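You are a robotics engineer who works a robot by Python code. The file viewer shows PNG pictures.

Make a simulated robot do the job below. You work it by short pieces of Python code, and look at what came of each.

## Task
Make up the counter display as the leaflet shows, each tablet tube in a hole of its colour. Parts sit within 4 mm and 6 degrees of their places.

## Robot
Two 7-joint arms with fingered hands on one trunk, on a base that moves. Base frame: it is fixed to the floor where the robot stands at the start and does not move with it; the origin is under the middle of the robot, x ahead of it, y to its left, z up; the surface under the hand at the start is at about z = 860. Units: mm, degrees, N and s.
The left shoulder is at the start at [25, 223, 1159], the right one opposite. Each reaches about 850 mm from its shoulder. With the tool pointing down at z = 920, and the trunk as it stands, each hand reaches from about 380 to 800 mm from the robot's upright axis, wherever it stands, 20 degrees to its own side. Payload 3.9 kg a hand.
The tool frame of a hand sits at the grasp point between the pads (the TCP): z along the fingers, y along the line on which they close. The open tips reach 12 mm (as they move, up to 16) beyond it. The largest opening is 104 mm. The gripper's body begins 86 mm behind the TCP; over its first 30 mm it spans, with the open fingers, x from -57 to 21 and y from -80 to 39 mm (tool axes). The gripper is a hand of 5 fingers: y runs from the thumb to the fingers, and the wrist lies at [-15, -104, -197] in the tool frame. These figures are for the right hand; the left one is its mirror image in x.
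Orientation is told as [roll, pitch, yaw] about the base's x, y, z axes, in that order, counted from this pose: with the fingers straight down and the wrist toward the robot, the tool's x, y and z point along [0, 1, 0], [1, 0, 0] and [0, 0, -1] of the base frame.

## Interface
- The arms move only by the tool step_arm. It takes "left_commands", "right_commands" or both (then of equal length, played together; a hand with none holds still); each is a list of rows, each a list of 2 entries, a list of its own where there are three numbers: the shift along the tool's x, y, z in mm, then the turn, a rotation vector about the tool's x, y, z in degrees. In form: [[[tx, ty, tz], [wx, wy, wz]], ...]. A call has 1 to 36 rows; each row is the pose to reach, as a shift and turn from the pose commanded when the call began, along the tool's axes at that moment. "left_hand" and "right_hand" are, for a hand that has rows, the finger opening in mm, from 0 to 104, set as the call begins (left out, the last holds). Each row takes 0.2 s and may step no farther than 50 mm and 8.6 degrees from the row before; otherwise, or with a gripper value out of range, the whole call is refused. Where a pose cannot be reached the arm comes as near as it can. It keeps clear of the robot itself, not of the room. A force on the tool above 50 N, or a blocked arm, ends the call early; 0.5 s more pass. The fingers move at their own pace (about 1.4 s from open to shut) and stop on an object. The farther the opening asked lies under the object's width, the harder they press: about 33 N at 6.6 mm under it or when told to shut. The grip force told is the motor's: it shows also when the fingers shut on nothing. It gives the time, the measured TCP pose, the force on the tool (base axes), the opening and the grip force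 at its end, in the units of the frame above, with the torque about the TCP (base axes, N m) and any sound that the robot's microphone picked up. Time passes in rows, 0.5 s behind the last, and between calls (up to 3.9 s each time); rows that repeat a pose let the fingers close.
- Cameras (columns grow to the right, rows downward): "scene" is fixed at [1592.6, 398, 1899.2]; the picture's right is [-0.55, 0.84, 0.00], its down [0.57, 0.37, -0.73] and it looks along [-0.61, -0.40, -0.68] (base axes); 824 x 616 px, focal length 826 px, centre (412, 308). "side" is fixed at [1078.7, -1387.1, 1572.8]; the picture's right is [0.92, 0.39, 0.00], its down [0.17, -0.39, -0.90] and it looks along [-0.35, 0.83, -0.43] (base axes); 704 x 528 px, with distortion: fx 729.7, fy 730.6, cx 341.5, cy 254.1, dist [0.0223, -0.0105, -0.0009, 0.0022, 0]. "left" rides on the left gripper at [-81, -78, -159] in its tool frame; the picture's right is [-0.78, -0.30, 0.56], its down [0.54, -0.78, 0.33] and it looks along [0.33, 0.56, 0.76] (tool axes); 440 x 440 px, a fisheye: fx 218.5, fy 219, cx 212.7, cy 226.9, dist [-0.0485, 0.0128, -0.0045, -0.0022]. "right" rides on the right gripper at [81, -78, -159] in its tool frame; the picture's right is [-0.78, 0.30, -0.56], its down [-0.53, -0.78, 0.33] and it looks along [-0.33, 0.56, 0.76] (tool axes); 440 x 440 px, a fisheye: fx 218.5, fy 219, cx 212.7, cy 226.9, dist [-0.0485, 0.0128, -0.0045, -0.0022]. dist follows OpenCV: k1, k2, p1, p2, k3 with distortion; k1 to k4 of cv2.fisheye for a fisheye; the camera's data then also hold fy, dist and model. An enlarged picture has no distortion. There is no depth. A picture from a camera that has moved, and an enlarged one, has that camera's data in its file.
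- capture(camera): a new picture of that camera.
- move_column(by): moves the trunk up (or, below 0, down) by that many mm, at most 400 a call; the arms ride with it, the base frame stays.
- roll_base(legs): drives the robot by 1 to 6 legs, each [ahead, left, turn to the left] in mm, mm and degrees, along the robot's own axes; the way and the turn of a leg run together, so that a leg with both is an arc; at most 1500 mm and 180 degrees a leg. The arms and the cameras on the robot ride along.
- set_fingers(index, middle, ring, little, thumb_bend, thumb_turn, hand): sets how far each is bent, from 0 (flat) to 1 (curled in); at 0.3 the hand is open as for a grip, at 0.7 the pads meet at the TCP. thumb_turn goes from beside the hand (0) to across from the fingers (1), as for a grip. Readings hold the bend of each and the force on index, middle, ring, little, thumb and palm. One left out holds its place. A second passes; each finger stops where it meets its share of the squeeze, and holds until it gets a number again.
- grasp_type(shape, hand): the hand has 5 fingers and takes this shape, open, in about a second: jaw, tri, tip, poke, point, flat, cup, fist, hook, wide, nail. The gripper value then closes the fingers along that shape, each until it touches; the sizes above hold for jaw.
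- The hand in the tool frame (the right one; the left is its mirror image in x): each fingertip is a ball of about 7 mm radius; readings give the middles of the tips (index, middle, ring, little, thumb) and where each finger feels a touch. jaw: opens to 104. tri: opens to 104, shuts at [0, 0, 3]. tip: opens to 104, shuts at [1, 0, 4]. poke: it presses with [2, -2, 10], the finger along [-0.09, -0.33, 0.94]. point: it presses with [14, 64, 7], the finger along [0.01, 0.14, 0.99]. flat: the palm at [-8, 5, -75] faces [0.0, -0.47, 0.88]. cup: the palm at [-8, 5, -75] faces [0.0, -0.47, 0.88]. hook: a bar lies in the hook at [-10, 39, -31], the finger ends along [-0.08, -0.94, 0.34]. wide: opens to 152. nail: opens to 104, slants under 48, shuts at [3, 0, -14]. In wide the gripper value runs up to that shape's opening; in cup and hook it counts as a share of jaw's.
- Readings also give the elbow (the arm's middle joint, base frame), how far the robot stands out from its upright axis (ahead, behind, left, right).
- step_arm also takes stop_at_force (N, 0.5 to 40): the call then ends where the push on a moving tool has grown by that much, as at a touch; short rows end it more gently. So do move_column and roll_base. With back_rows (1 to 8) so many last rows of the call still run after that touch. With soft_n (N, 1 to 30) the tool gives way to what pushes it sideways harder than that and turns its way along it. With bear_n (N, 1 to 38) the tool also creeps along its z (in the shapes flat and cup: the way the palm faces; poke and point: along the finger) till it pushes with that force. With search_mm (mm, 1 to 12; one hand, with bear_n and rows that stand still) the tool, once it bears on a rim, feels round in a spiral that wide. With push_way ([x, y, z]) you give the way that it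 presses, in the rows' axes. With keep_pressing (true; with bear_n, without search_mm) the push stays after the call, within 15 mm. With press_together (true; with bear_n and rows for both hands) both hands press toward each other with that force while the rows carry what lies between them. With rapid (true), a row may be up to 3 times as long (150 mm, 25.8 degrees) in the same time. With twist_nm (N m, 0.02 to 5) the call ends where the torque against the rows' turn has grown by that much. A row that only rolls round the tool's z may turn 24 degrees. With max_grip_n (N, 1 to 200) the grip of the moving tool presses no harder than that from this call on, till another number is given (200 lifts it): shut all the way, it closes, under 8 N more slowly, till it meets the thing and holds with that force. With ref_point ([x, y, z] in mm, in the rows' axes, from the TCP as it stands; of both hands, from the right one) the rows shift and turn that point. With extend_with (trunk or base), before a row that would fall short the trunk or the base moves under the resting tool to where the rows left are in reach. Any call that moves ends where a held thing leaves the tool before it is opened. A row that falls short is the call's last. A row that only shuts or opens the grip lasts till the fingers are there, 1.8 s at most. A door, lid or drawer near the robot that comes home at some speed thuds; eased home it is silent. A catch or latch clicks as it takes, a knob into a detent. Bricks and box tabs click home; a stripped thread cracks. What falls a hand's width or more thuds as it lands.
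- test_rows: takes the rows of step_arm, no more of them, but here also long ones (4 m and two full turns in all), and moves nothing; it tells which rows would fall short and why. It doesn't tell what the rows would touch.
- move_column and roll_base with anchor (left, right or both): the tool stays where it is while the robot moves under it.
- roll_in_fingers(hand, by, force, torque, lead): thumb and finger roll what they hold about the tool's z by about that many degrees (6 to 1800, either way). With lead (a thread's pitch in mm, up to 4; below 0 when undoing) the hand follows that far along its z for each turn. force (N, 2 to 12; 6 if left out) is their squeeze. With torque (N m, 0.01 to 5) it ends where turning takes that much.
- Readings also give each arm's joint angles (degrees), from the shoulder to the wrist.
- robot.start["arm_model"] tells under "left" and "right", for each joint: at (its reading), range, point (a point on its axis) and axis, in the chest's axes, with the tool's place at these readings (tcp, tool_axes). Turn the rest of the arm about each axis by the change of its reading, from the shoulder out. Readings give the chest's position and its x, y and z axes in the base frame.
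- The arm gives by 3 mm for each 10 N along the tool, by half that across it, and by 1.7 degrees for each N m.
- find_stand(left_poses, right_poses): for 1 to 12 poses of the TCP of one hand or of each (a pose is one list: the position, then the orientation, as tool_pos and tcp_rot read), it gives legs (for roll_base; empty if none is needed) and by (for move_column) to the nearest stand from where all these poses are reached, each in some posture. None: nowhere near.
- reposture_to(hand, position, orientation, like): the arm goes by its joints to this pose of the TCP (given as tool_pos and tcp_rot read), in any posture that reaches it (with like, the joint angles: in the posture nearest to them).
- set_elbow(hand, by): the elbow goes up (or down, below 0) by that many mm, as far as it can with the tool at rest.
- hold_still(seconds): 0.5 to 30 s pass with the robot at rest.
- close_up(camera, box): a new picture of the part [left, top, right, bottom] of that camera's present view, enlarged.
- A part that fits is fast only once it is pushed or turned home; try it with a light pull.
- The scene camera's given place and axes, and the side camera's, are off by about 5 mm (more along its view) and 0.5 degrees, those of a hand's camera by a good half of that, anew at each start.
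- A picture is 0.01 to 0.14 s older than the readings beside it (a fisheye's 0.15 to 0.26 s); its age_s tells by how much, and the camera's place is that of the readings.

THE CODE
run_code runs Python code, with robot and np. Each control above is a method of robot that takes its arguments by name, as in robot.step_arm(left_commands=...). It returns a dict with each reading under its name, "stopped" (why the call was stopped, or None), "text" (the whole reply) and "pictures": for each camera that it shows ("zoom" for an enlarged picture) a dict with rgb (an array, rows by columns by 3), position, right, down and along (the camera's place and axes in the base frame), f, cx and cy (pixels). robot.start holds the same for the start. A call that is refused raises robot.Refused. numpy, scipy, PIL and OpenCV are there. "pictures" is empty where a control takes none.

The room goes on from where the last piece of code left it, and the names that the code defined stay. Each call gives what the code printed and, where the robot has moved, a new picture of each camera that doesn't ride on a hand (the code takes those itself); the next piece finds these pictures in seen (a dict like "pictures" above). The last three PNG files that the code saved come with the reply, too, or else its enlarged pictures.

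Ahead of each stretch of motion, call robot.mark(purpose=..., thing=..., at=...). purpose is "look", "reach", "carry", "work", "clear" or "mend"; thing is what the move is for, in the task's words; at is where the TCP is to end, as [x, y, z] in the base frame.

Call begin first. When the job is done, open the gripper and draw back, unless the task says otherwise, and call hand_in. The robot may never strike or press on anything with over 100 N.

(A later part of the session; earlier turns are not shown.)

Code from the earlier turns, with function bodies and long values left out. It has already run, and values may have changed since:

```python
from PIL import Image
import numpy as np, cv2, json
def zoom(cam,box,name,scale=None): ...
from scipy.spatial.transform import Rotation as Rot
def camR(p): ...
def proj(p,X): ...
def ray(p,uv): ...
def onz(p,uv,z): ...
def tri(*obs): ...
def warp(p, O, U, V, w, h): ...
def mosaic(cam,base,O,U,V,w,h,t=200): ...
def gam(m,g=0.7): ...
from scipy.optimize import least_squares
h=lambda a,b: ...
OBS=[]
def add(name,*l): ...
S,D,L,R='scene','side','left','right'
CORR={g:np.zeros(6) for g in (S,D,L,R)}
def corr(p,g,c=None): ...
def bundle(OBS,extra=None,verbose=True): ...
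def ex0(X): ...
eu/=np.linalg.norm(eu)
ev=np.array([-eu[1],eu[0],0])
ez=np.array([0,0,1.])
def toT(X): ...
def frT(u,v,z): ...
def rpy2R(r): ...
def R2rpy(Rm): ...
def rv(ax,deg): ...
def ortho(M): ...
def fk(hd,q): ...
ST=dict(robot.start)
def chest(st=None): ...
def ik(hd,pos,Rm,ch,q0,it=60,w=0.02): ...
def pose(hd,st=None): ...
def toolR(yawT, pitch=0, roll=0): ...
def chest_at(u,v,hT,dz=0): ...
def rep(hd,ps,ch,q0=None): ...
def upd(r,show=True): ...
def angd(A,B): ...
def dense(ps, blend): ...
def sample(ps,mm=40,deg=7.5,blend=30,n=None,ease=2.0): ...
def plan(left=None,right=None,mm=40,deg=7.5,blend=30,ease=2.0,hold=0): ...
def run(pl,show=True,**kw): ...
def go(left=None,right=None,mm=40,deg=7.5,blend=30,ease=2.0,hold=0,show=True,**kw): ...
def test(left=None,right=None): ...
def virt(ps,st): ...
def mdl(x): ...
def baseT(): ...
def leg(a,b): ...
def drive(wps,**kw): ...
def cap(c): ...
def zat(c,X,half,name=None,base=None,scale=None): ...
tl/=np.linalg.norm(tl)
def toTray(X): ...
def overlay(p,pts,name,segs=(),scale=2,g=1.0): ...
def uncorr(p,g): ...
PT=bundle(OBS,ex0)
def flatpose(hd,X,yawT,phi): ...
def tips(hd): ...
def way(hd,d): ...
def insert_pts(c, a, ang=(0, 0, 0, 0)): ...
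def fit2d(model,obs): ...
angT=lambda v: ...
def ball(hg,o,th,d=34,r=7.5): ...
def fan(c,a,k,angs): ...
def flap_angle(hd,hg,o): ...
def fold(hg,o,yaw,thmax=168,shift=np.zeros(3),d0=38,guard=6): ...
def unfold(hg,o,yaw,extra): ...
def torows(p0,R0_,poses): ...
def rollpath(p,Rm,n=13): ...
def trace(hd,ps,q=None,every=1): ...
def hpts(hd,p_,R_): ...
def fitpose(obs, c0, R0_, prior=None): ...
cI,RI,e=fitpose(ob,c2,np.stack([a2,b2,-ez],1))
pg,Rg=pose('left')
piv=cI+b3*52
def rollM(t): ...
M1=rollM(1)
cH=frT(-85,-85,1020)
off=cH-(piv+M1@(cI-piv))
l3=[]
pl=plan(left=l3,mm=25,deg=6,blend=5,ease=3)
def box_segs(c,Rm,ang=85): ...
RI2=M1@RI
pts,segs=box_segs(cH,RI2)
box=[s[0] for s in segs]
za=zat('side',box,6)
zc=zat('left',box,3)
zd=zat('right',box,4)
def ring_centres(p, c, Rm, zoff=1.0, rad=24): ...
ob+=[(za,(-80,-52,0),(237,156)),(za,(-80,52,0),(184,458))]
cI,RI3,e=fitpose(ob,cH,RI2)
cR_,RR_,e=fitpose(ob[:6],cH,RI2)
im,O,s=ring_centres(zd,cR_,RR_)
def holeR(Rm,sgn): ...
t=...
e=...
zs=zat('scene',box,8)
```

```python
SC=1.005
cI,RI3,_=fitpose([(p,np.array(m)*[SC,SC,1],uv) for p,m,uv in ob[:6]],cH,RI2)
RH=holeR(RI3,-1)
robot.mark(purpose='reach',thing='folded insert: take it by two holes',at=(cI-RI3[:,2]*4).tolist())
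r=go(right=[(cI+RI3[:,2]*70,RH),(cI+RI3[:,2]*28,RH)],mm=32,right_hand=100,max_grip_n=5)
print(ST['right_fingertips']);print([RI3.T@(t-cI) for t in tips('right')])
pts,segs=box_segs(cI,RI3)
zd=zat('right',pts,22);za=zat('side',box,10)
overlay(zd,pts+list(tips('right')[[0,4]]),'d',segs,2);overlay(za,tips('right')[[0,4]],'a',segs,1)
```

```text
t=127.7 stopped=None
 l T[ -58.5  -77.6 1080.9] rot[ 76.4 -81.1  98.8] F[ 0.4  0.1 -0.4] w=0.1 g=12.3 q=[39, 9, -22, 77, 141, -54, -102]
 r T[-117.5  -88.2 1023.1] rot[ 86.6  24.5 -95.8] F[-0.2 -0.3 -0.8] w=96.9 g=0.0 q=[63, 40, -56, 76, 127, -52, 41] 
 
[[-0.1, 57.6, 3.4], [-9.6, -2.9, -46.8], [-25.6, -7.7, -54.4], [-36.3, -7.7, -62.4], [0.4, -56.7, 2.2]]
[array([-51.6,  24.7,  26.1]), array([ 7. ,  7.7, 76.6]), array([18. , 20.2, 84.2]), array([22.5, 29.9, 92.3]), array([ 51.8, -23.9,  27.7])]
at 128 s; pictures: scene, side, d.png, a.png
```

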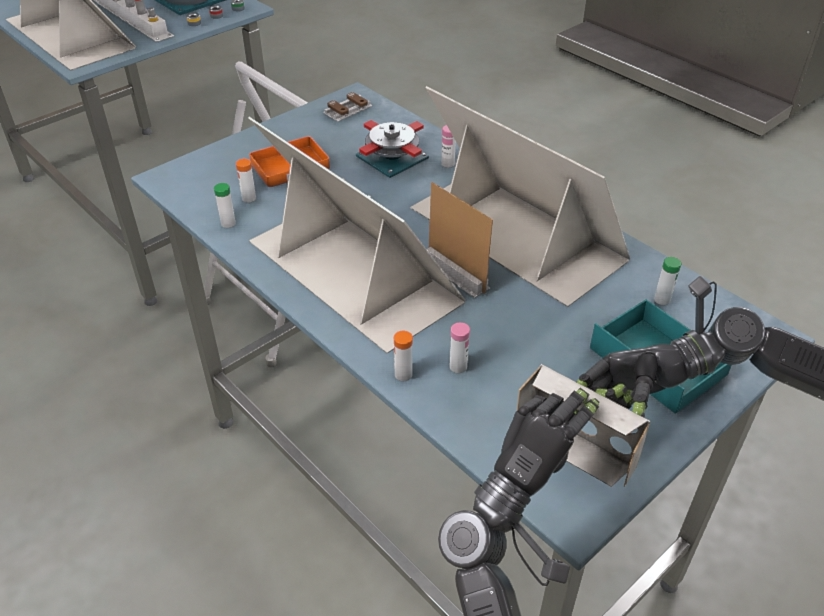

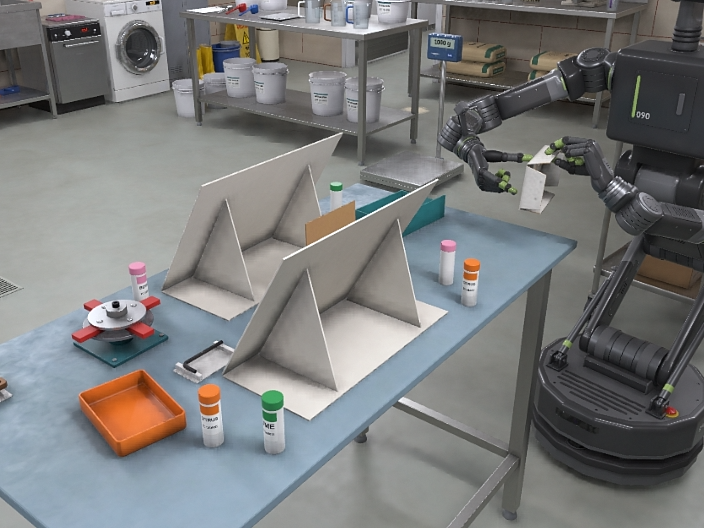

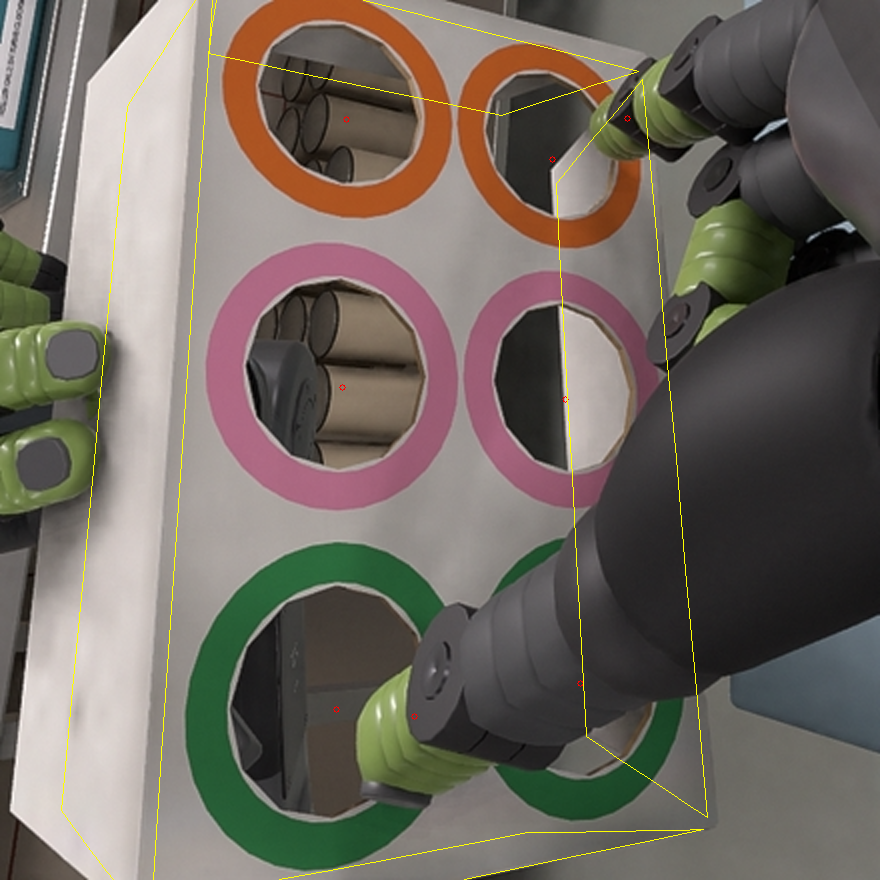

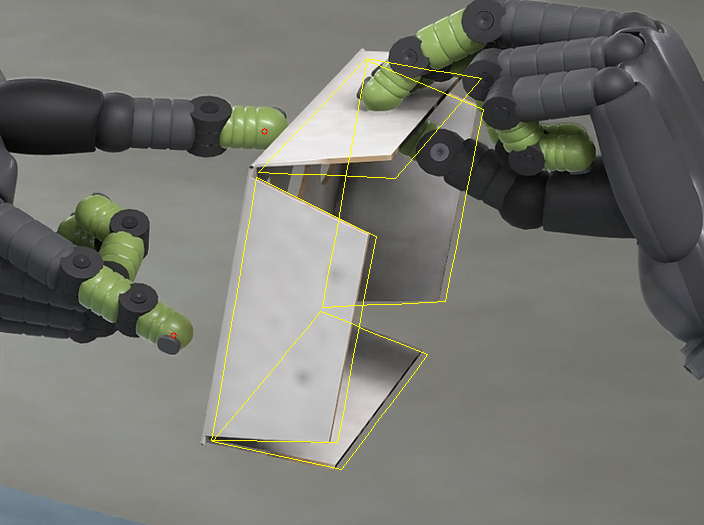

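```python
o2=[(zd,(m[0]*SC,m[1]*SC,1),h(*uv)) for m,uv in[((-52,-24),(339,103)),((-52,24),(549,145)),((0,-24),(334,373)),((0,24),(565,387)),((52,-24),(327,700))]]
cI2,RI4,e=fitpose(o2,cI,RI3);print(RI3.T@(cI2-cI),angd(RI3,RI4),e)
RH=holeR(RI4,-1);gH=cI2-RI4[:,2]*3
r=go(right=[(gH+RI4[:,2]*14,RH),(gH,RH)],mm=10,blend=4,right_hand=96)
print([RI4.T@(t-cI2) for t in tips('right')[[0,4]]],ST['right_finger forces'])
if max(ST['right_finger forces'])<0.5:
    r=run({'right':[(gH,RH)]*7},right_hand=60,max_grip_n=5)
    print([RI4.T@(t-cI2) for t in tips('right')[[0,4]]],ST['right_finger forces'],ST.get('right_touch'))
pts,segs=box_segs(cI2,RI4)
zd=zat('right',pts,22);za=zat('side',box,10);zc=zat('left',pts,15)
overlay(zd,pts,'d',segs,2);overlay(za,[],'a',segs,1);overlay(zc,pts,'c',[],2,0.7)
```

```text
[-1.8 -2.5  2. ] 1.2563958177788361 [0.1 0.2 0.1 0.2 0.1]
t=129.2 stopped=None
 l T[ -58.4  -77.6 1080.9] rot[ 76.4 -81.1  98.5] F[-0.4  0.8  0. ] w=0.1 g=12.6 q=[39, 9, -22, 77, 141, -54, -102]
 r T[ -86.   -86.3 1024.2] rot[ 86.   24.7 -95.5] F[-0.2 -1.2  0.3] w=94.0 g=0.0 q=[64, 38, -58, 79, 124, -48, 45] 
 
[array([-49.3,  22.3,  -8.2]), array([ 50.3, -24. ,  -4.7])] [0.2, 0.0, 0.0, 0.0, 0.0, 0.0]
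t=130.9 stopped=None
 l T[ -58.4  -77.5 1080.9] rot[ 76.5 -81.2  98.5] F[ 0.7  0.1 -0.5] w=0.1 g=12.1 q=[39, 9, -22, 77, 141, -54, -102]
 r T[ -85.7  -84.2 1024.1] rot[ 85.8  24.4 -95.8] F[ 0.7 -0.6 -0.1] w=80.1 g=5.1 q=[64, 39, -58, 79, 124, -48, 45] 
 
[array([-43.2,  20.2,  -9. ]), array([ 40.7, -18.7,  -7.4])] [4.4, 0.1, 0.0, 0.0, 3.8, 0.0] [[1.0, 43.2, -5.7], None, None, None, [0.1, -38.9, -3.1]]
at 131 s; pictures: scene, side, d.png, a.png, c.png
```

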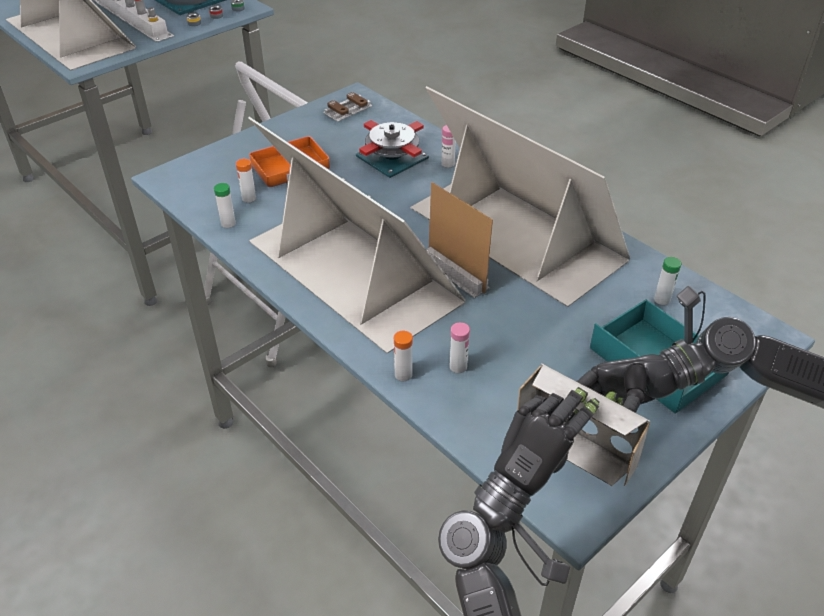

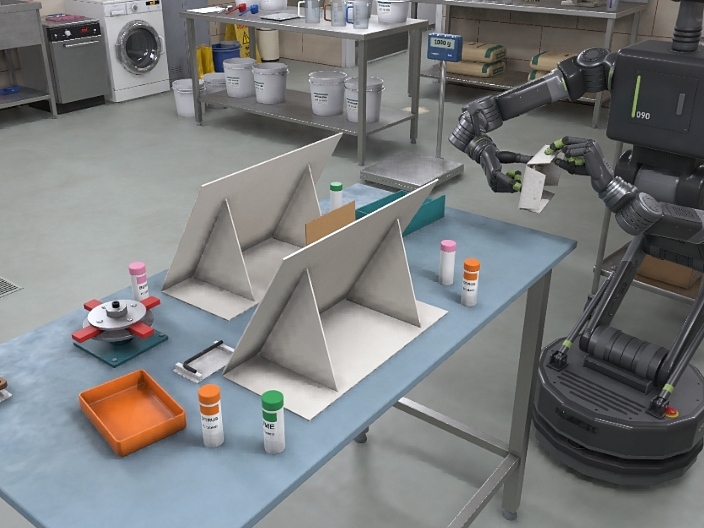

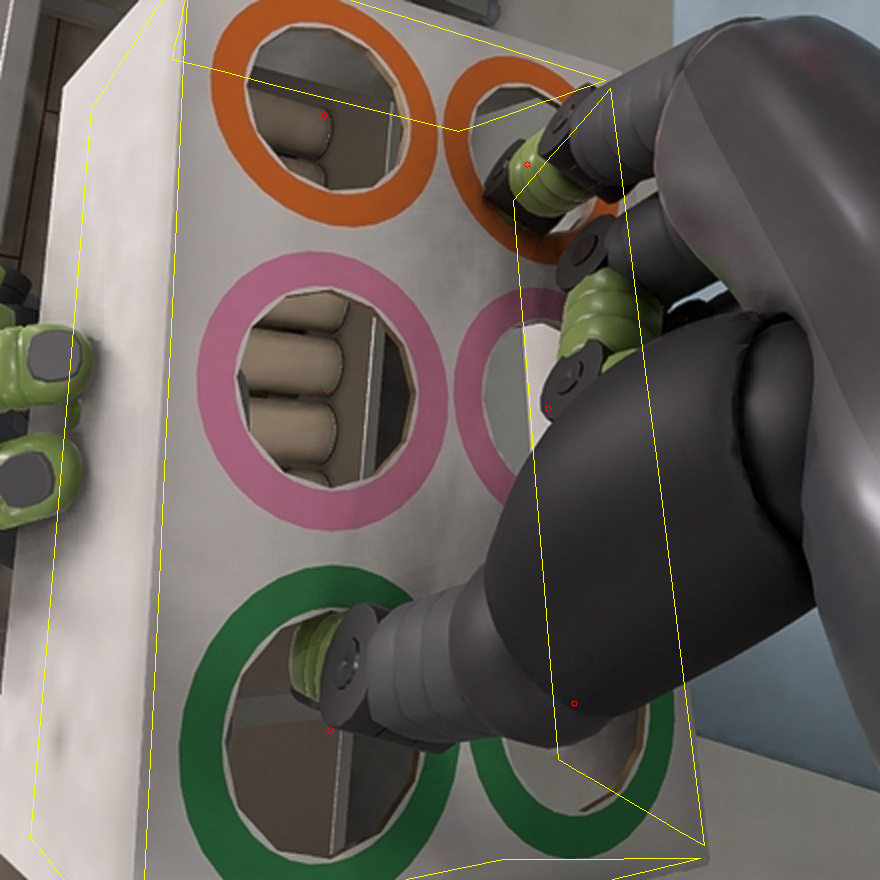

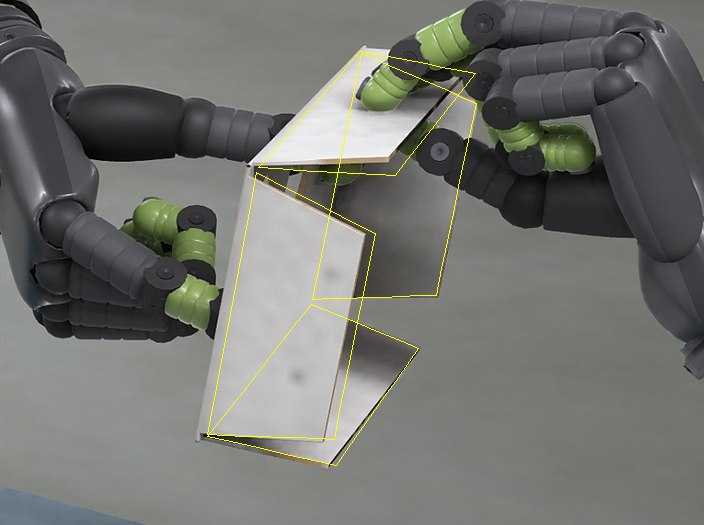

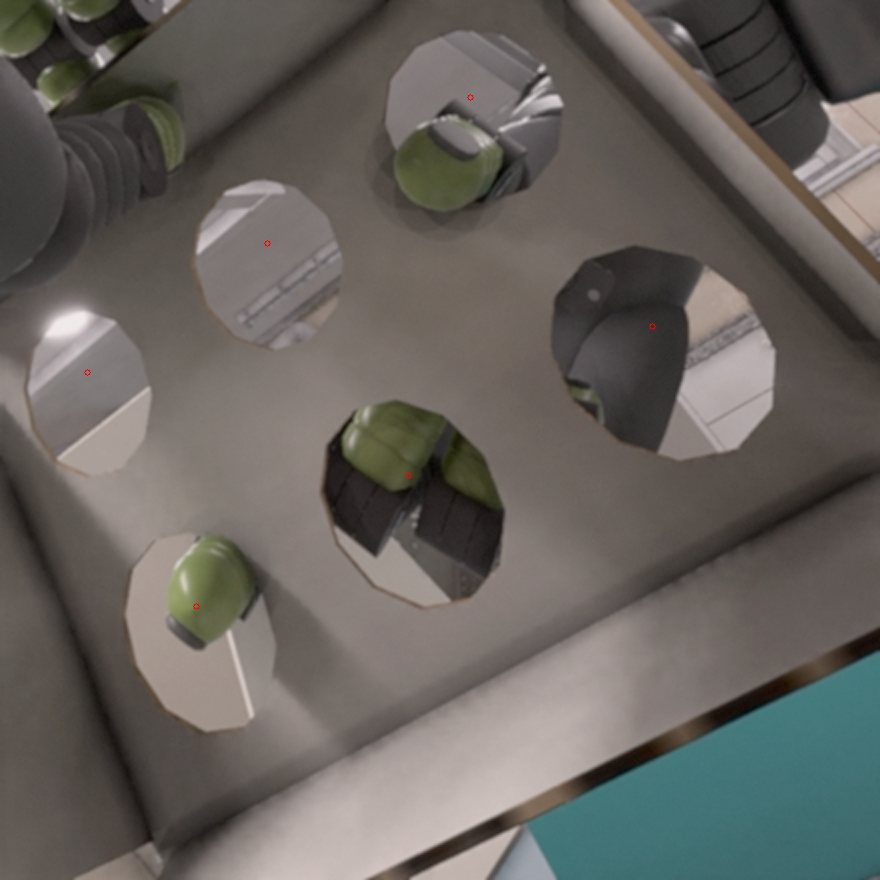

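```python
p,Rm=pose('left');n_=RI4[:,2]
robot.mark(purpose='clear',thing='long leg of the insert',at=(p-n_*70).tolist())
r=run({'left':[(p,Rm)]*4},left_hand=36,show=False)
print(ST['left_fingertips'],ST['left_finger forces'],ST['right_finger forces'])
if max(ST['left_finger forces'])<0.5 and ST['right_finger forces'][0]>2:
    r=go(left=[(p-n_*62,Rm)],mm=18)
    print(ST['right_finger forces'],ST.get('right_touch'))
zd=zat('right',pts,22);za=zat('side',box,10)
overlay(zd,pts,'d',segs,2);overlay(za,[],'a',segs,1)
```

```text
[[-8.0, 24.7, 4.1], [9.2, 24.7, 3.9], [25.2, -7.9, -55.0], [36.2, -8.9, -62.5], [-0.2, -26.1, 3.5]] [0.0, 0.1, 0.0, 0.0, 0.0, 0.0] [4.0, 0.1, 0.1, 0.0, 4.0, 0.0]
t=134.6 stopped=None
 l T[   3.6  -66.6 1075.3] rot[ 76.5 -81.1  98.5] F[ 0.5 -0.5  0.9] w=37.0 g=0.1 q=[34, 15, -16, 83, 141, -57, -98]
 r T[ -85.7  -84.3 1024.1] rot[ 85.6  24.4 -95.7] F[-0.1 -1.1 -0.1] w=79.9 g=4.5 q=[64, 39, -58, 79, 124, -48, 45] 
 
[4.0, 0.0, 0.0, 0.1, 3.9, 0.1] [[0.7, 43.0, -5.1], None, None, None, [0.4, -39.0, -3.0]]
at 135 s; pictures: scene, side, d.png, a.png
```

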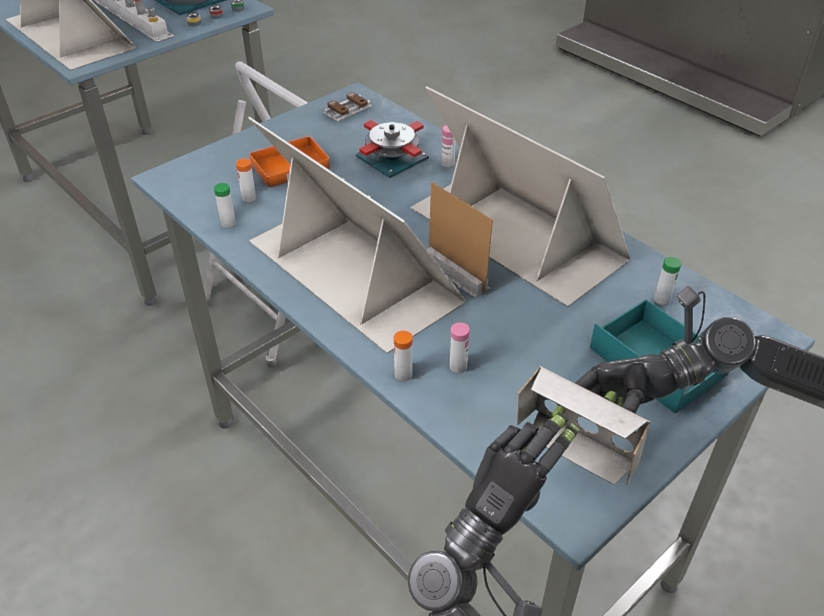

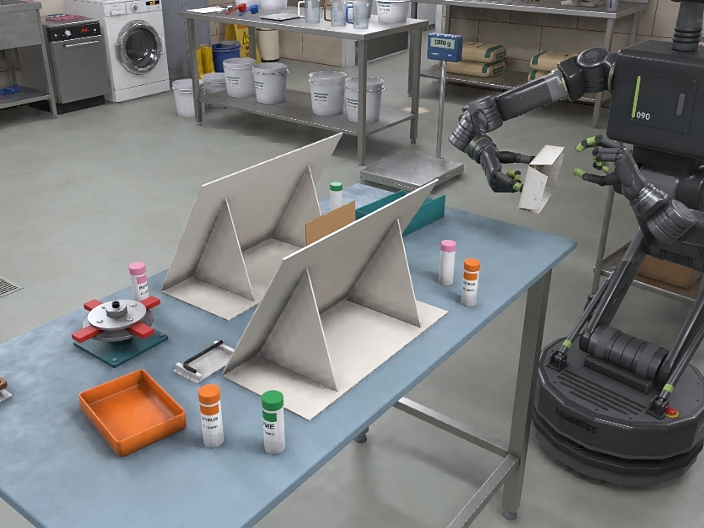

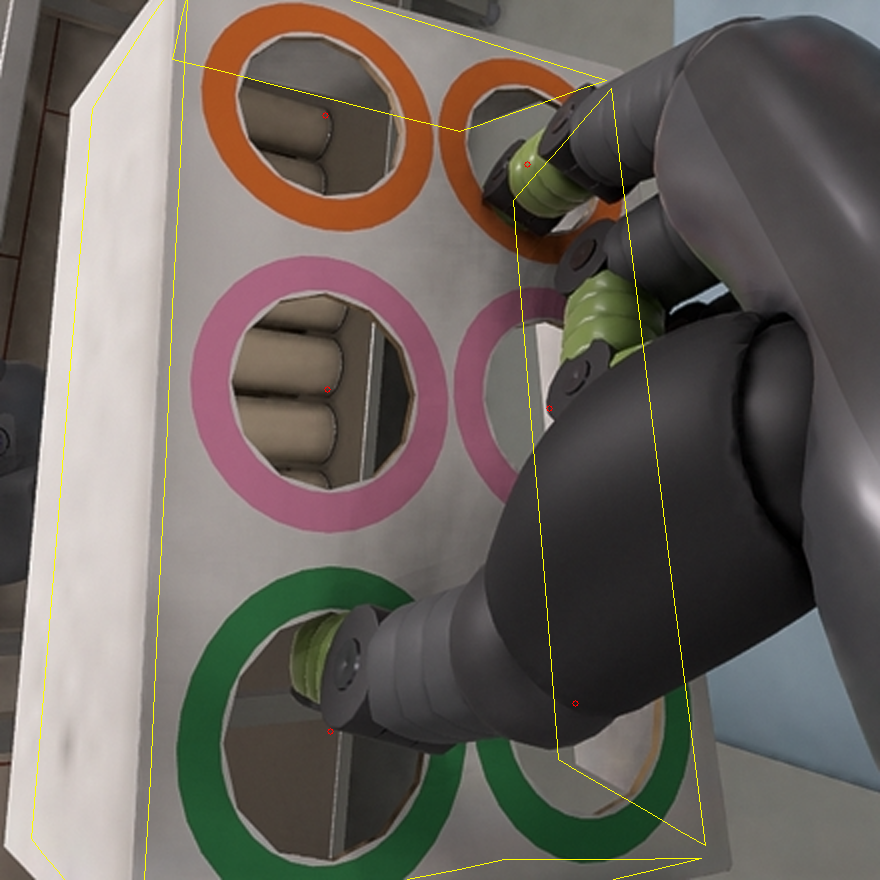

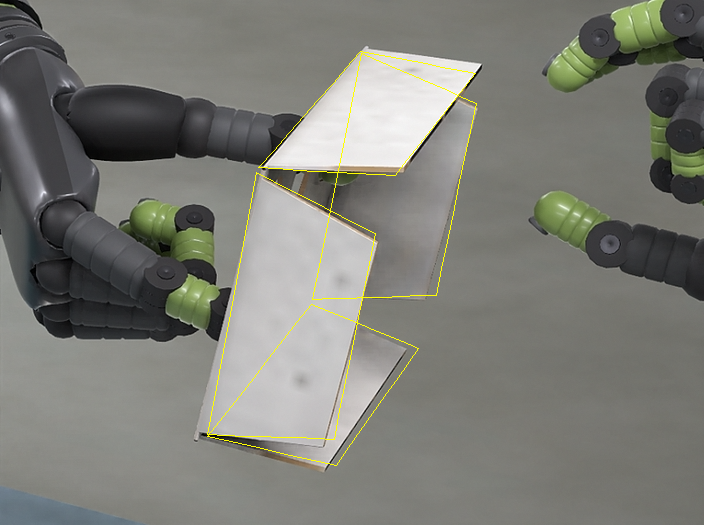

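```python
def tubeR(hd,yawT,tilt): return toolR(yawT)@rv([0,1,0],tilt if hd=='left' else -tilt)
def tubepose(hd,top,yawT,tilt,depth=8.5):
    Rm=tubeR(hd,yawT,tilt);return np.array(top)-ez*depth-Rm[:,2]*3.5,Rm
def rel(a,l,z,st=None):
    b=baseT() if st is None else st;t=np.radians(b[2]);return frT(b[0]+a*np.cos(t)-l*np.sin(t),b[1]+a*np.sin(t)+l*np.cos(t),z)
M=(-130,305,-92);hb=baseT()[2]
gO=tubepose('left',PT['O1'],-160,25)
pre=virt([(gO[0]+ez*85+ev*70+eu*25,gO[1])],M)[0]
rc=(rel(440,-150,1030),toolR(hb+35))
p,Rm=pose('left')
pl=plan(left=[(p+eu*45-ez*10,rv(ev,-25)@Rm),pre],right=[rc],mm=35,deg=6.5,blend=30,ease=3)
print(len(pl['left']),'min gap',min(np.linalg.norm(hpts('left',*a)-b[0],axis=1).min() for a,b in zip(pl['left'],pl['right'])))
trace('left',pl['left'],every=5);trace('right',pl['right'],every=5)
t=test(left=pl['left']+virt([(gO[0]+ez*35,gO[1]),gO],M),right=pl['right']+[rc]*2)
```

```text
17 min gap 97.73549945971996
0 [ 35.  16. -17.  83. 140. -57. -96.] 0 0 tcp [   7.4  -66.6 1074.5] elbow [322.9 206.5 901.7] wrist [213.9 -62.6 988.3]
5 [ 47.  36. -29.  90. 126. -53. -75.] 0 0 tcp [  50.8  -81.  1061.8] elbow [418.1 175.8 976.5] wrist [ 272.7  -66.  1087. ]
10 [ 69.  39. -50.  86.  97. -52. -50.] 0 0 tcp [  61.3 -146.9 1045.8] elbow [ 421.8  128.7 1065.3] wrist [ 235.   -84.6 1172.3]
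15 [ 85.  30. -64.  74.  76. -64. -36.] 0 0 tcp [  70.3 -204.1 1031.9] elbow [ 365.2   90.7 1125.3] wrist [ 159.8 -112.9 1215.6]
16 [ 85.  29. -65.  73.  75. -64. -36.] 0 0 tcp [  70.6 -206.2 1031.3] elbow [ 362.1   89.5 1127.4] wrist [ 156.3 -114.4 1216.5]
0 [ 64.  39. -59.  79. 123. -49.  44.] 0 0 tcp [ -87.6  -81.3 1024.2] elbow [-402.5  262.7 1042.1] wrist [-297.2  -19.8 1072.6]
5 [ 74.  46. -64.  89. 110. -57.  39.] 0 0 tcp [-114.4  -39.4 1026.1] elbow [-430.3  274.1 1089. ] wrist [-297.6    7.5 1145.5]
10 [ 83.  52. -68. 104.  93. -64.  35.] 0 0 tcp [-143.1    5.6 1028.2] elbow [-450.7  292.3 1128.9] wrist [-267.8   62.8 1204.8]
15 [ 89.  56. -72. 120.  78. -72.  31.] 0 0 tcp [-167.9   44.6 1029.9] elbow [-462.6  309.6 1152.1] wrist [-230.   130.3 1227. ]
16 [ 89.  56. -72. 121.  77. -72.  31.] 0 0 tcp [-168.9   46.1 1030. ] elbow [-463.   310.3 1152.8] wrist [-228.6  133.1 1227.2]
every row is in reach
left fingertips at the last pose, as now bent (base frame): [[912.0, 5.0, 941.0], [911.0, -11.0, 949.0], [944.0, -1.0, 1009.0], [944.0, -8.0, 1020.0], [962.0, -4.0, 945.0]]
right fingertips at the last pose, as now bent (base frame): [[827.0, 313.0, 1025.0], [808.0, 359.0, 1087.0], [792.0, 359.0, 1094.0], [780.0, 357.0, 1099.0], [809.0, 402.0, 1027.0]]
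at 135 s; pictures: scene, side
```

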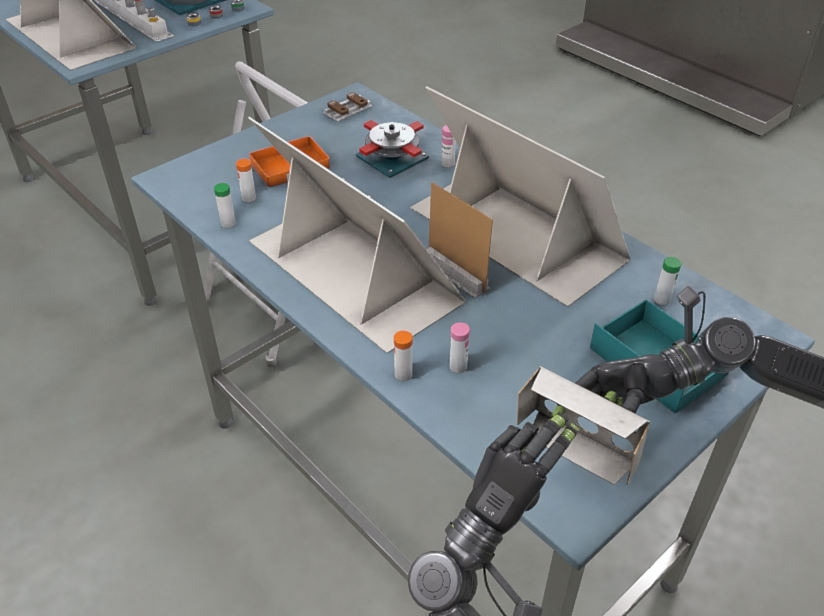

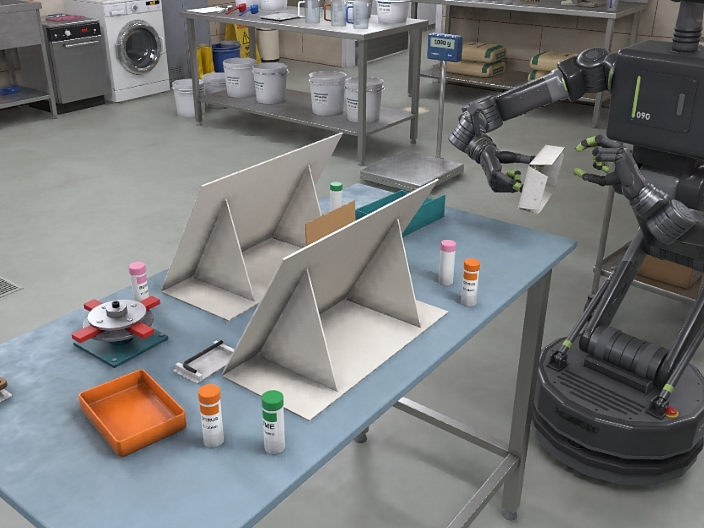

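```python
rc=(rel(525,-150,1030),toolR(hb+35))
pl=plan(left=[(p+eu*45-ez*10,rv(ev,-25)@Rm),pre],right=[rc],mm=35,deg=6.5,blend=30,ease=3)
robot.mark(purpose='carry',thing='folded insert: turn it print-up',at=rc[0].tolist())
r=run(pl,left_hand=58);print(ST['right_finger forces'])
if not r['stopped'] and ST['right_finger forces'][0]>2:
    robot.mark(purpose='reach',thing='orange tablet tube',at=gO[0].tolist())
    r=drive([M]);print(ST['right_finger forces'])
    zo=zat('left',[PT['O1'],PT['O1']-ez*93,PT['P1'],PT['P1']-ez*93],14)
    overlay(zo,[PT['O1'],PT['O1']-ez*93,PT['P1'],PT['P1']-ez*93],'a')
```

```text
t=139.0 stopped=None
 l T[  70.1 -207.7 1032.6] rot[ 25.2  -0.1 178.8] F[-0.2  0.8 -0.7] w=55.5 g=0.1 q=[84, 29, -64, 74, 74, -65, -36]
 r T[-181.8  -39.6 1030.7] rot[ -0.1   0.  -78.5] F[-0.4  0.3  0.3] w=79.9 g=5.5 q=[91, 48, -75, 102, 79, -68, 20] 
 
[4.0, 0.0, 0.0, 0.0, 4.1, 0.0]
legs [[169.0, -161.6, 6.8]]
t=141.5 stopped=None
 l T[ -26.3 -351.8 1033. ] rot[  25.3   -0.2 -174.5] F[-0.5 -1.3  0.1] w=55.5 g=0.0 q=[84, 29, -64, 74, 74, -65, -36]
 r T[-297.  -216.5 1030.4] rot[  0.    0.1 -71.6] F[0.3 0.5 0.2] w=79.9 g=4.7 q=[91, 48, -75, 102, 79, -68, 20] 
 
base [-127.2  305.4  -91.9] want (-130, 305, -92) [693.0, 380.0, 446.0, 525.0]
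[4.0, 0.0, 0.0, 0.1, 3.9, 0.0]
at 141 s; pictures: scene, side, a.png
```

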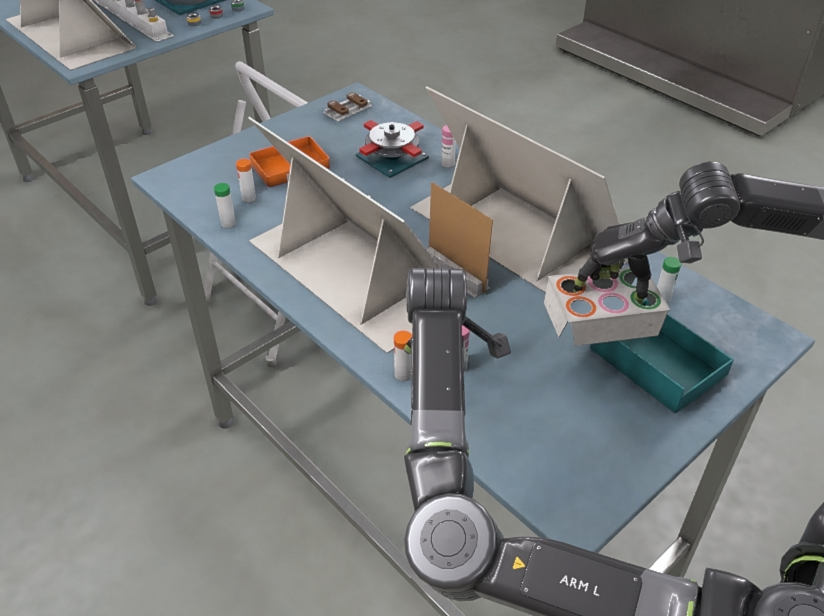

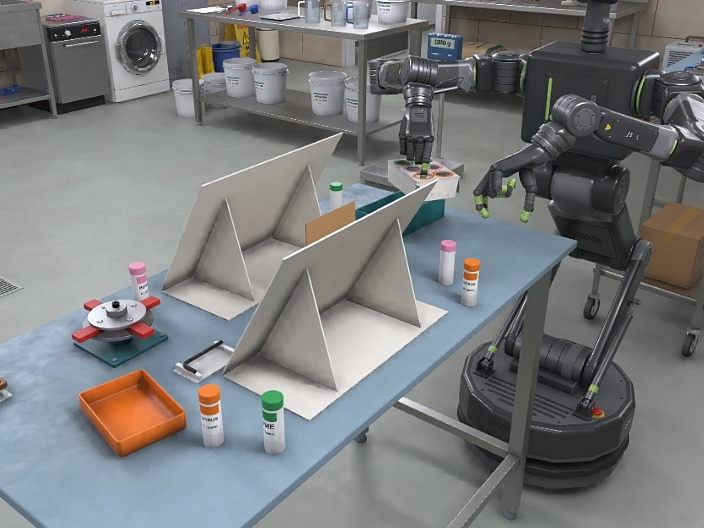

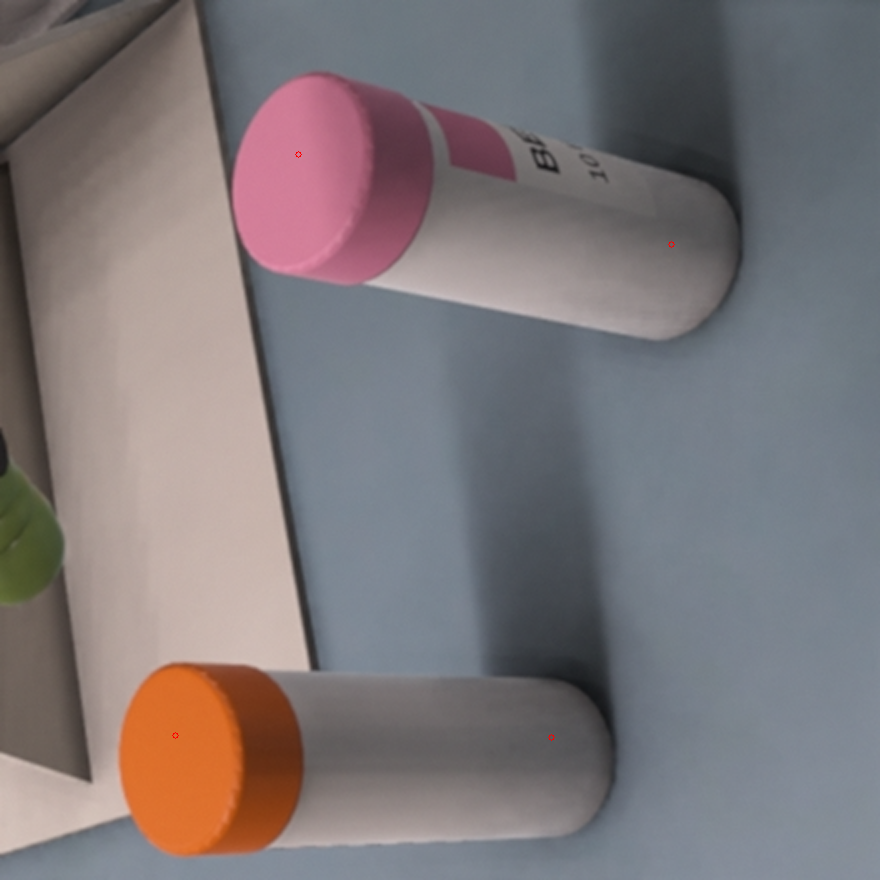

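```python
def circ(im,p,X,rad,scale,col=(255,255,0)):
    o=np.array(p['position']);d=(X-o)/np.linalg.norm(X-o);e1=np.cross(d,[0.1,0.2,1]);e1/=np.linalg.norm(e1);e2=np.cross(d,e1)
    t=np.linspace(0,2*np.pi,40);uv=proj(p,X+rad*(np.outer(np.cos(t),e1)+np.outer(np.sin(t),e2)))*scale
    cv2.polylines(im,[(uv*16).round().astype(np.int32)],True,col,1,cv2.LINE_AA,4)
def ring(im,p,X,rad,scale,ax=ez,col=(0,255,255)):
    e1=np.cross(ax,[1,0.1,0.05]);e1/=np.linalg.norm(e1);e2=np.cross(ax,e1)
    t=np.linspace(0,2*np.pi,48);uv=proj(p,X+rad*(np.outer(np.cos(t),e1)+np.outer(np.sin(t),e2)))*scale
    cv2.polylines(im,[(uv*16).round().astype(np.int32)],True,col,1,cv2.LINE_AA,4)
def show(p,name,balls=(),tubes=(),rings=(),segs=(),g=1.0):
    sc=2 if p['rgb'].shape[1]<500 else 1.5
    im=cv2.resize(gam(p['rgb'],g),None,fx=sc,fy=sc,interpolation=cv2.INTER_CUBIC)
    for X in balls: circ(im,p,X,7,sc)
    for X,ax in tubes: ring(im,p,X,15.5,sc,ax);ring(im,p,X-ax*16,15.5,sc,ax);ring(im,p,X-ax*TH,14.5,sc,ax)
    for X,rad in rings: ring(im,p,X,rad,sc,ez,(255,0,255))
    for a,b in segs: cv2.polylines(im,[(proj(p,np.linspace(a,b,8))*sc*16).round().astype(np.int32)],False,(255,255,0),1,cv2.LINE_AA,4)
    Image.fromarray(im).save(name+'.png')
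TH=92.5
tp=tips('left')[[0,1,4]]
za=zat('side',list(tp)+[PT['O1']-ez*93,PT['P1']],10);show(za,'a',tp,[(PT['O1'],ez),(PT['P1'],ez)])
zc=zat('left',list(tp),22);show(zc,'c',tp,[(PT['O1'],ez),(PT['P1'],ez)],g=.8)
show(zo,'b',tp,[(PT['O1'],ez),(PT['P1'],ez)])
```

```text
at 141 s; pictures: a.png, c.png, b.png
```

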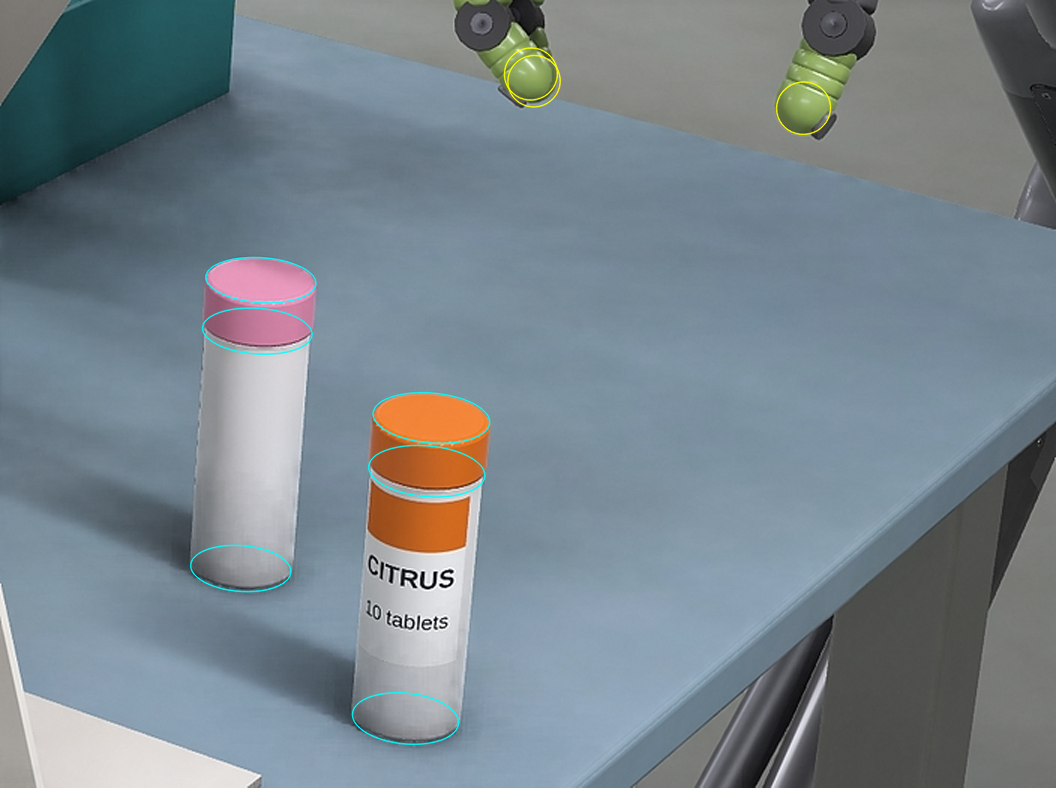

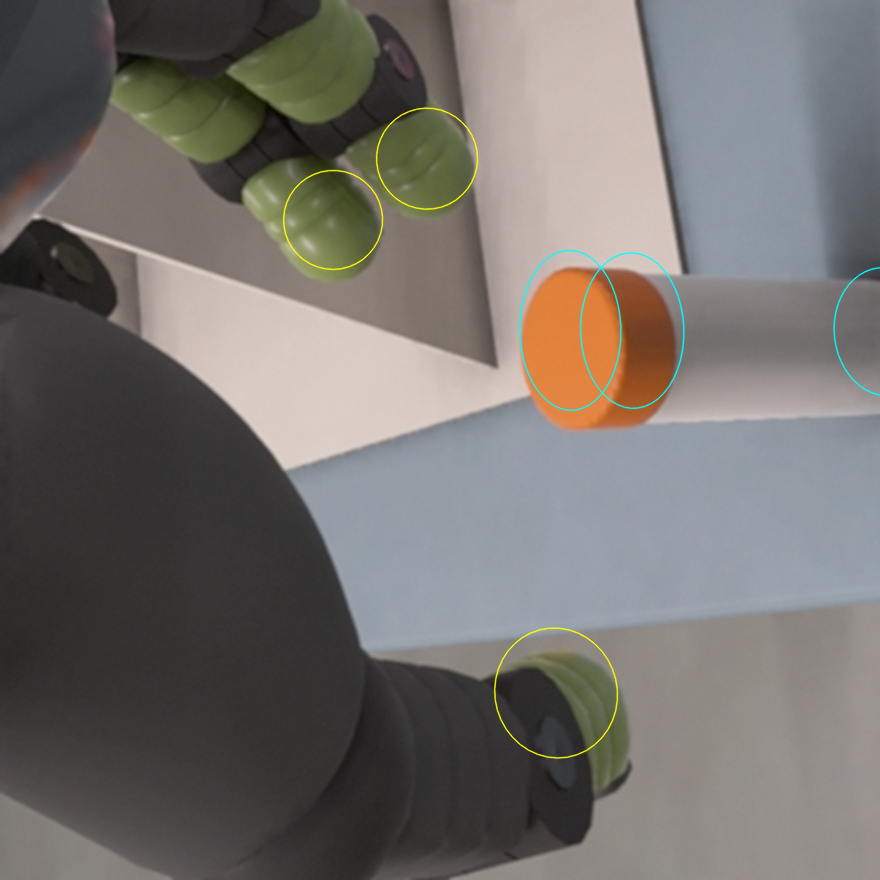

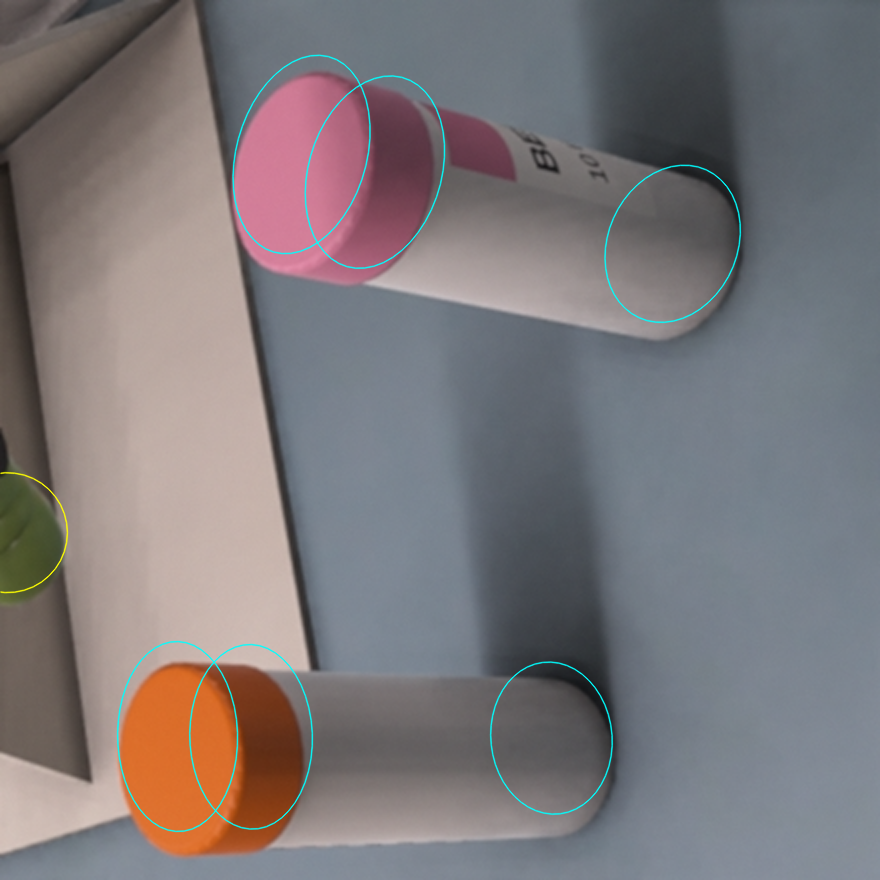

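```python
FIX={}
def addfix(name,X,*l): FIX[name]=np.array(X);add(name,*l)
uzo,uzc,uza=uncorr(zo,L),uncorr(zc,L),uncorr(za,D)
add('O1',(L,uzo,h(181,759)));add('P1',(L,uzo,h(303,174)))
addfix('Li',tp[0],(L,uzc,h(427,167)));addfix('Lm',tp[1],(L,uzc,h(332,229)),(D,uza,(531/1.5,75/1.5)));addfix('Lt',tp[2],(L,uzc,h(567,716)),(D,uza,(803/1.5,108/1.5)))
def bundle2(verbose=True):
    names=sorted({o[0] for o in OBS});idx={n:i for i,n in enumerate(names)}
    X0=np.array([FIX[n] if n in FIX else PT[n] if n in PT else tri(*[(corr(p,g),uv) for n2,g,p,uv in OBS if n2==n])[0] for n in names])
    G=[S,D,L,R];key=lambda g,p:(g,)+tuple(np.round(p['position'],0))
    views=sorted({key(g,p) for n,g,p,uv in OBS if g in(L,R)});vi={k:i for i,k in enumerate(views)}
    sig={S:[4,4,7,.4,.4,.4],D:[4,4,7,.4,.4,.4],L:[2.5,2.5,3.5,.3,.3,.3],R:[2.5,2.5,3.5,.3,.3,.3]};sv=np.array([.5,.5,.5,.08,.08,.08])
    O_=np.array([p['position'] for n,g,p,uv in OBS]);Rs=np.array([ortho(camR(p)) for n,g,p,uv in OBS])
    dc=np.array([camR(p).T@ray(p,uv)[1] for n,g,p,uv in OBS]);dc/=np.linalg.norm(dc,axis=1)[:,None]
    gi=np.array([G.index(o[1]) for o in OBS]);vv=np.array([vi.get(key(o[1],o[2]),-1) for o in OBS]);pi=np.array([idx[o[0]] for o in OBS])
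    sg=np.array([0.5 if p['f']>1000 or g in(L,R) else 2.0 for n,g,p,uv in OBS]);nv=len(views)
    def f(x):
        C=x[:24].reshape(4,6);V=np.vstack([x[24:24+6*nv].reshape(-1,6),np.zeros(6)]);X=x[24+6*nv:].reshape(-1,3)
        c=C[gi]+V[vv];o=O_+np.einsum('nij,nj->ni',Rs,c[:,:3]);d=np.einsum('nij,nj->ni',Rs,Rot.from_rotvec(np.radians(c[:,3:])).apply(dc))
        w=X[pi]-o;r=(w-d*(w*d).sum(1)[:,None])/sg[:,None]
        XX={n:X[idx[n]] for n in names}
        ex=ex0({k:v for k,v in XX.items() if k not in FIX})+[(XX['h+0'][2]-861.3)/.5]
        return np.r_[r.ravel(),(C/np.array([sig[g] for g in G])).ravel(),(V[:-1]/sv).ravel(),np.concatenate([(XX[n]-FIX[n])/.6 for n in FIX]),ex]
    s=least_squares(f,np.r_[np.concatenate([CORR[g] for g in G]),np.zeros(6*nv),X0.ravel()],loss='soft_l1')
    for i,g in enumerate(G): CORR[g]=s.x[6*i:6*i+6];print(g,np.round(CORR[g],2).tolist())
    for k,v in zip(views,s.x[24:24+6*nv].reshape(-1,6)): print(k[0],np.round(v,2).tolist())
    X=s.x[24+6*nv:].reshape(-1,3);res=np.linalg.norm(s.fun[:3*len(OBS)].reshape(-1,3),axis=1)*sg
    print('rms',np.sqrt((res**2).mean()),[(o[0],o[1],round(float(e),1)) for o,e in zip(OBS,res) if e>0.9])
    return {n:X[idx[n]] for n in names}
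P_old=PT;PT=bundle2()
for n in ['O1','P1','G1','O2','G2','P2','cardL','cardR','tBL','tBR','tFL','tFR','h+0','Li','Lt']: print(n,toT(PT[n]),toT(PT[n])-toT(P_old.get(n,FIX.get(n))))
print(np.linalg.norm(PT['h++']-PT['h+-']),np.linalg.norm(PT['h+0']-PT['h-0']))
```

```text
scene [2.39, 2.58, -0.87, -0.34, 0.11, 0.24]
side [-1.34, 0.5, -4.9, -0.2, -0.15, -0.18]
left [-1.63, -0.02, 1.8, -0.21, 0.24, -0.09]
right [1.46, 0.66, 4.91, -0.11, -0.23, 0.16]
left [-0.05, 0.11, 0.03, -0.02, -0.02, -0.02]
left [-0.11, 0.01, 0.05, -0.05, 0.02, -0.01]
left [0.14, -0.21, -0.01, 0.06, 0.01, -0.01]
left [-0.02, 0.08, -0.04, 0.0, -0.0, 0.04]
right [0.42, 0.09, 0.16, -0.01, -0.0, 0.1]
right [-0.02, 0.09, 0.11, -0.06, 0.09, -0.08]
right [-0.29, -0.17, -0.21, 0.06, -0.14, 0.0]
rms 0.6168443773684865 [('iC-', 'right', 1.9), ('d--', 'side', 1.0), ('G1', 'side', 1.6), ('tBLb', 'scene', 1.1), ('tBLb', 'side', 1.1), ('tFR', 'side', 1.3), ('st2L', 'scene', 1.0), ('tabFL', 'scene', 2.4), ('tabNL', 'scene', 4.7), ('G1', 'right', 1.6)]
O1 [ -51.3 -423.2  951.5] [ 0.7 -0.1 -0.2]
P1 [-132.5 -373.8  951.2] [ 1.2 -0.5 -0.2]
G1 [-528.7 -238.2  951.5] [ 2.8 -0.7 -0.4]
O2 [ -146.2 -1022.    951.5] [ 0.1  2.7 -0.4]
G2 [ -65.  -977.3  951.5] [-0.2  2.5 -0.4]
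P2 [-550.  -831.7  951.4] [ 2.3  2.3 -0.6]
cardL [-300.8 -470.1 1033.7] [ 1.7  0.4 -0.8]
cardR [-301.2 -622.9 1033.5] [ 1.5  0.7 -0.8]
tBL [-319.3  -64.5  919.4] [ 2.3 -1.7  0.1]
tBR [-333.6 -251.3  919.7] [ 2.1 -0.9 -0.2]
tFL [-456.   -54.1  897.1] [ 2.7 -1.2 -0.1]
tFR [-469.8 -240.   897.8] [ 2.3 -0.6 -0.5]
h+0 [-94.5 -99.9 861.9] [ 1.3 -1.8  0.6]
Li [ -62.3 -359.  1026.1] [-0.3 -0.   0.1]
Lt [   8.1 -340.8 1029.7] [-0.   0.  -0.4]
104.03996898371497 48.11820392541734
at 141 s; pictures: none, as the robot has not moved
```

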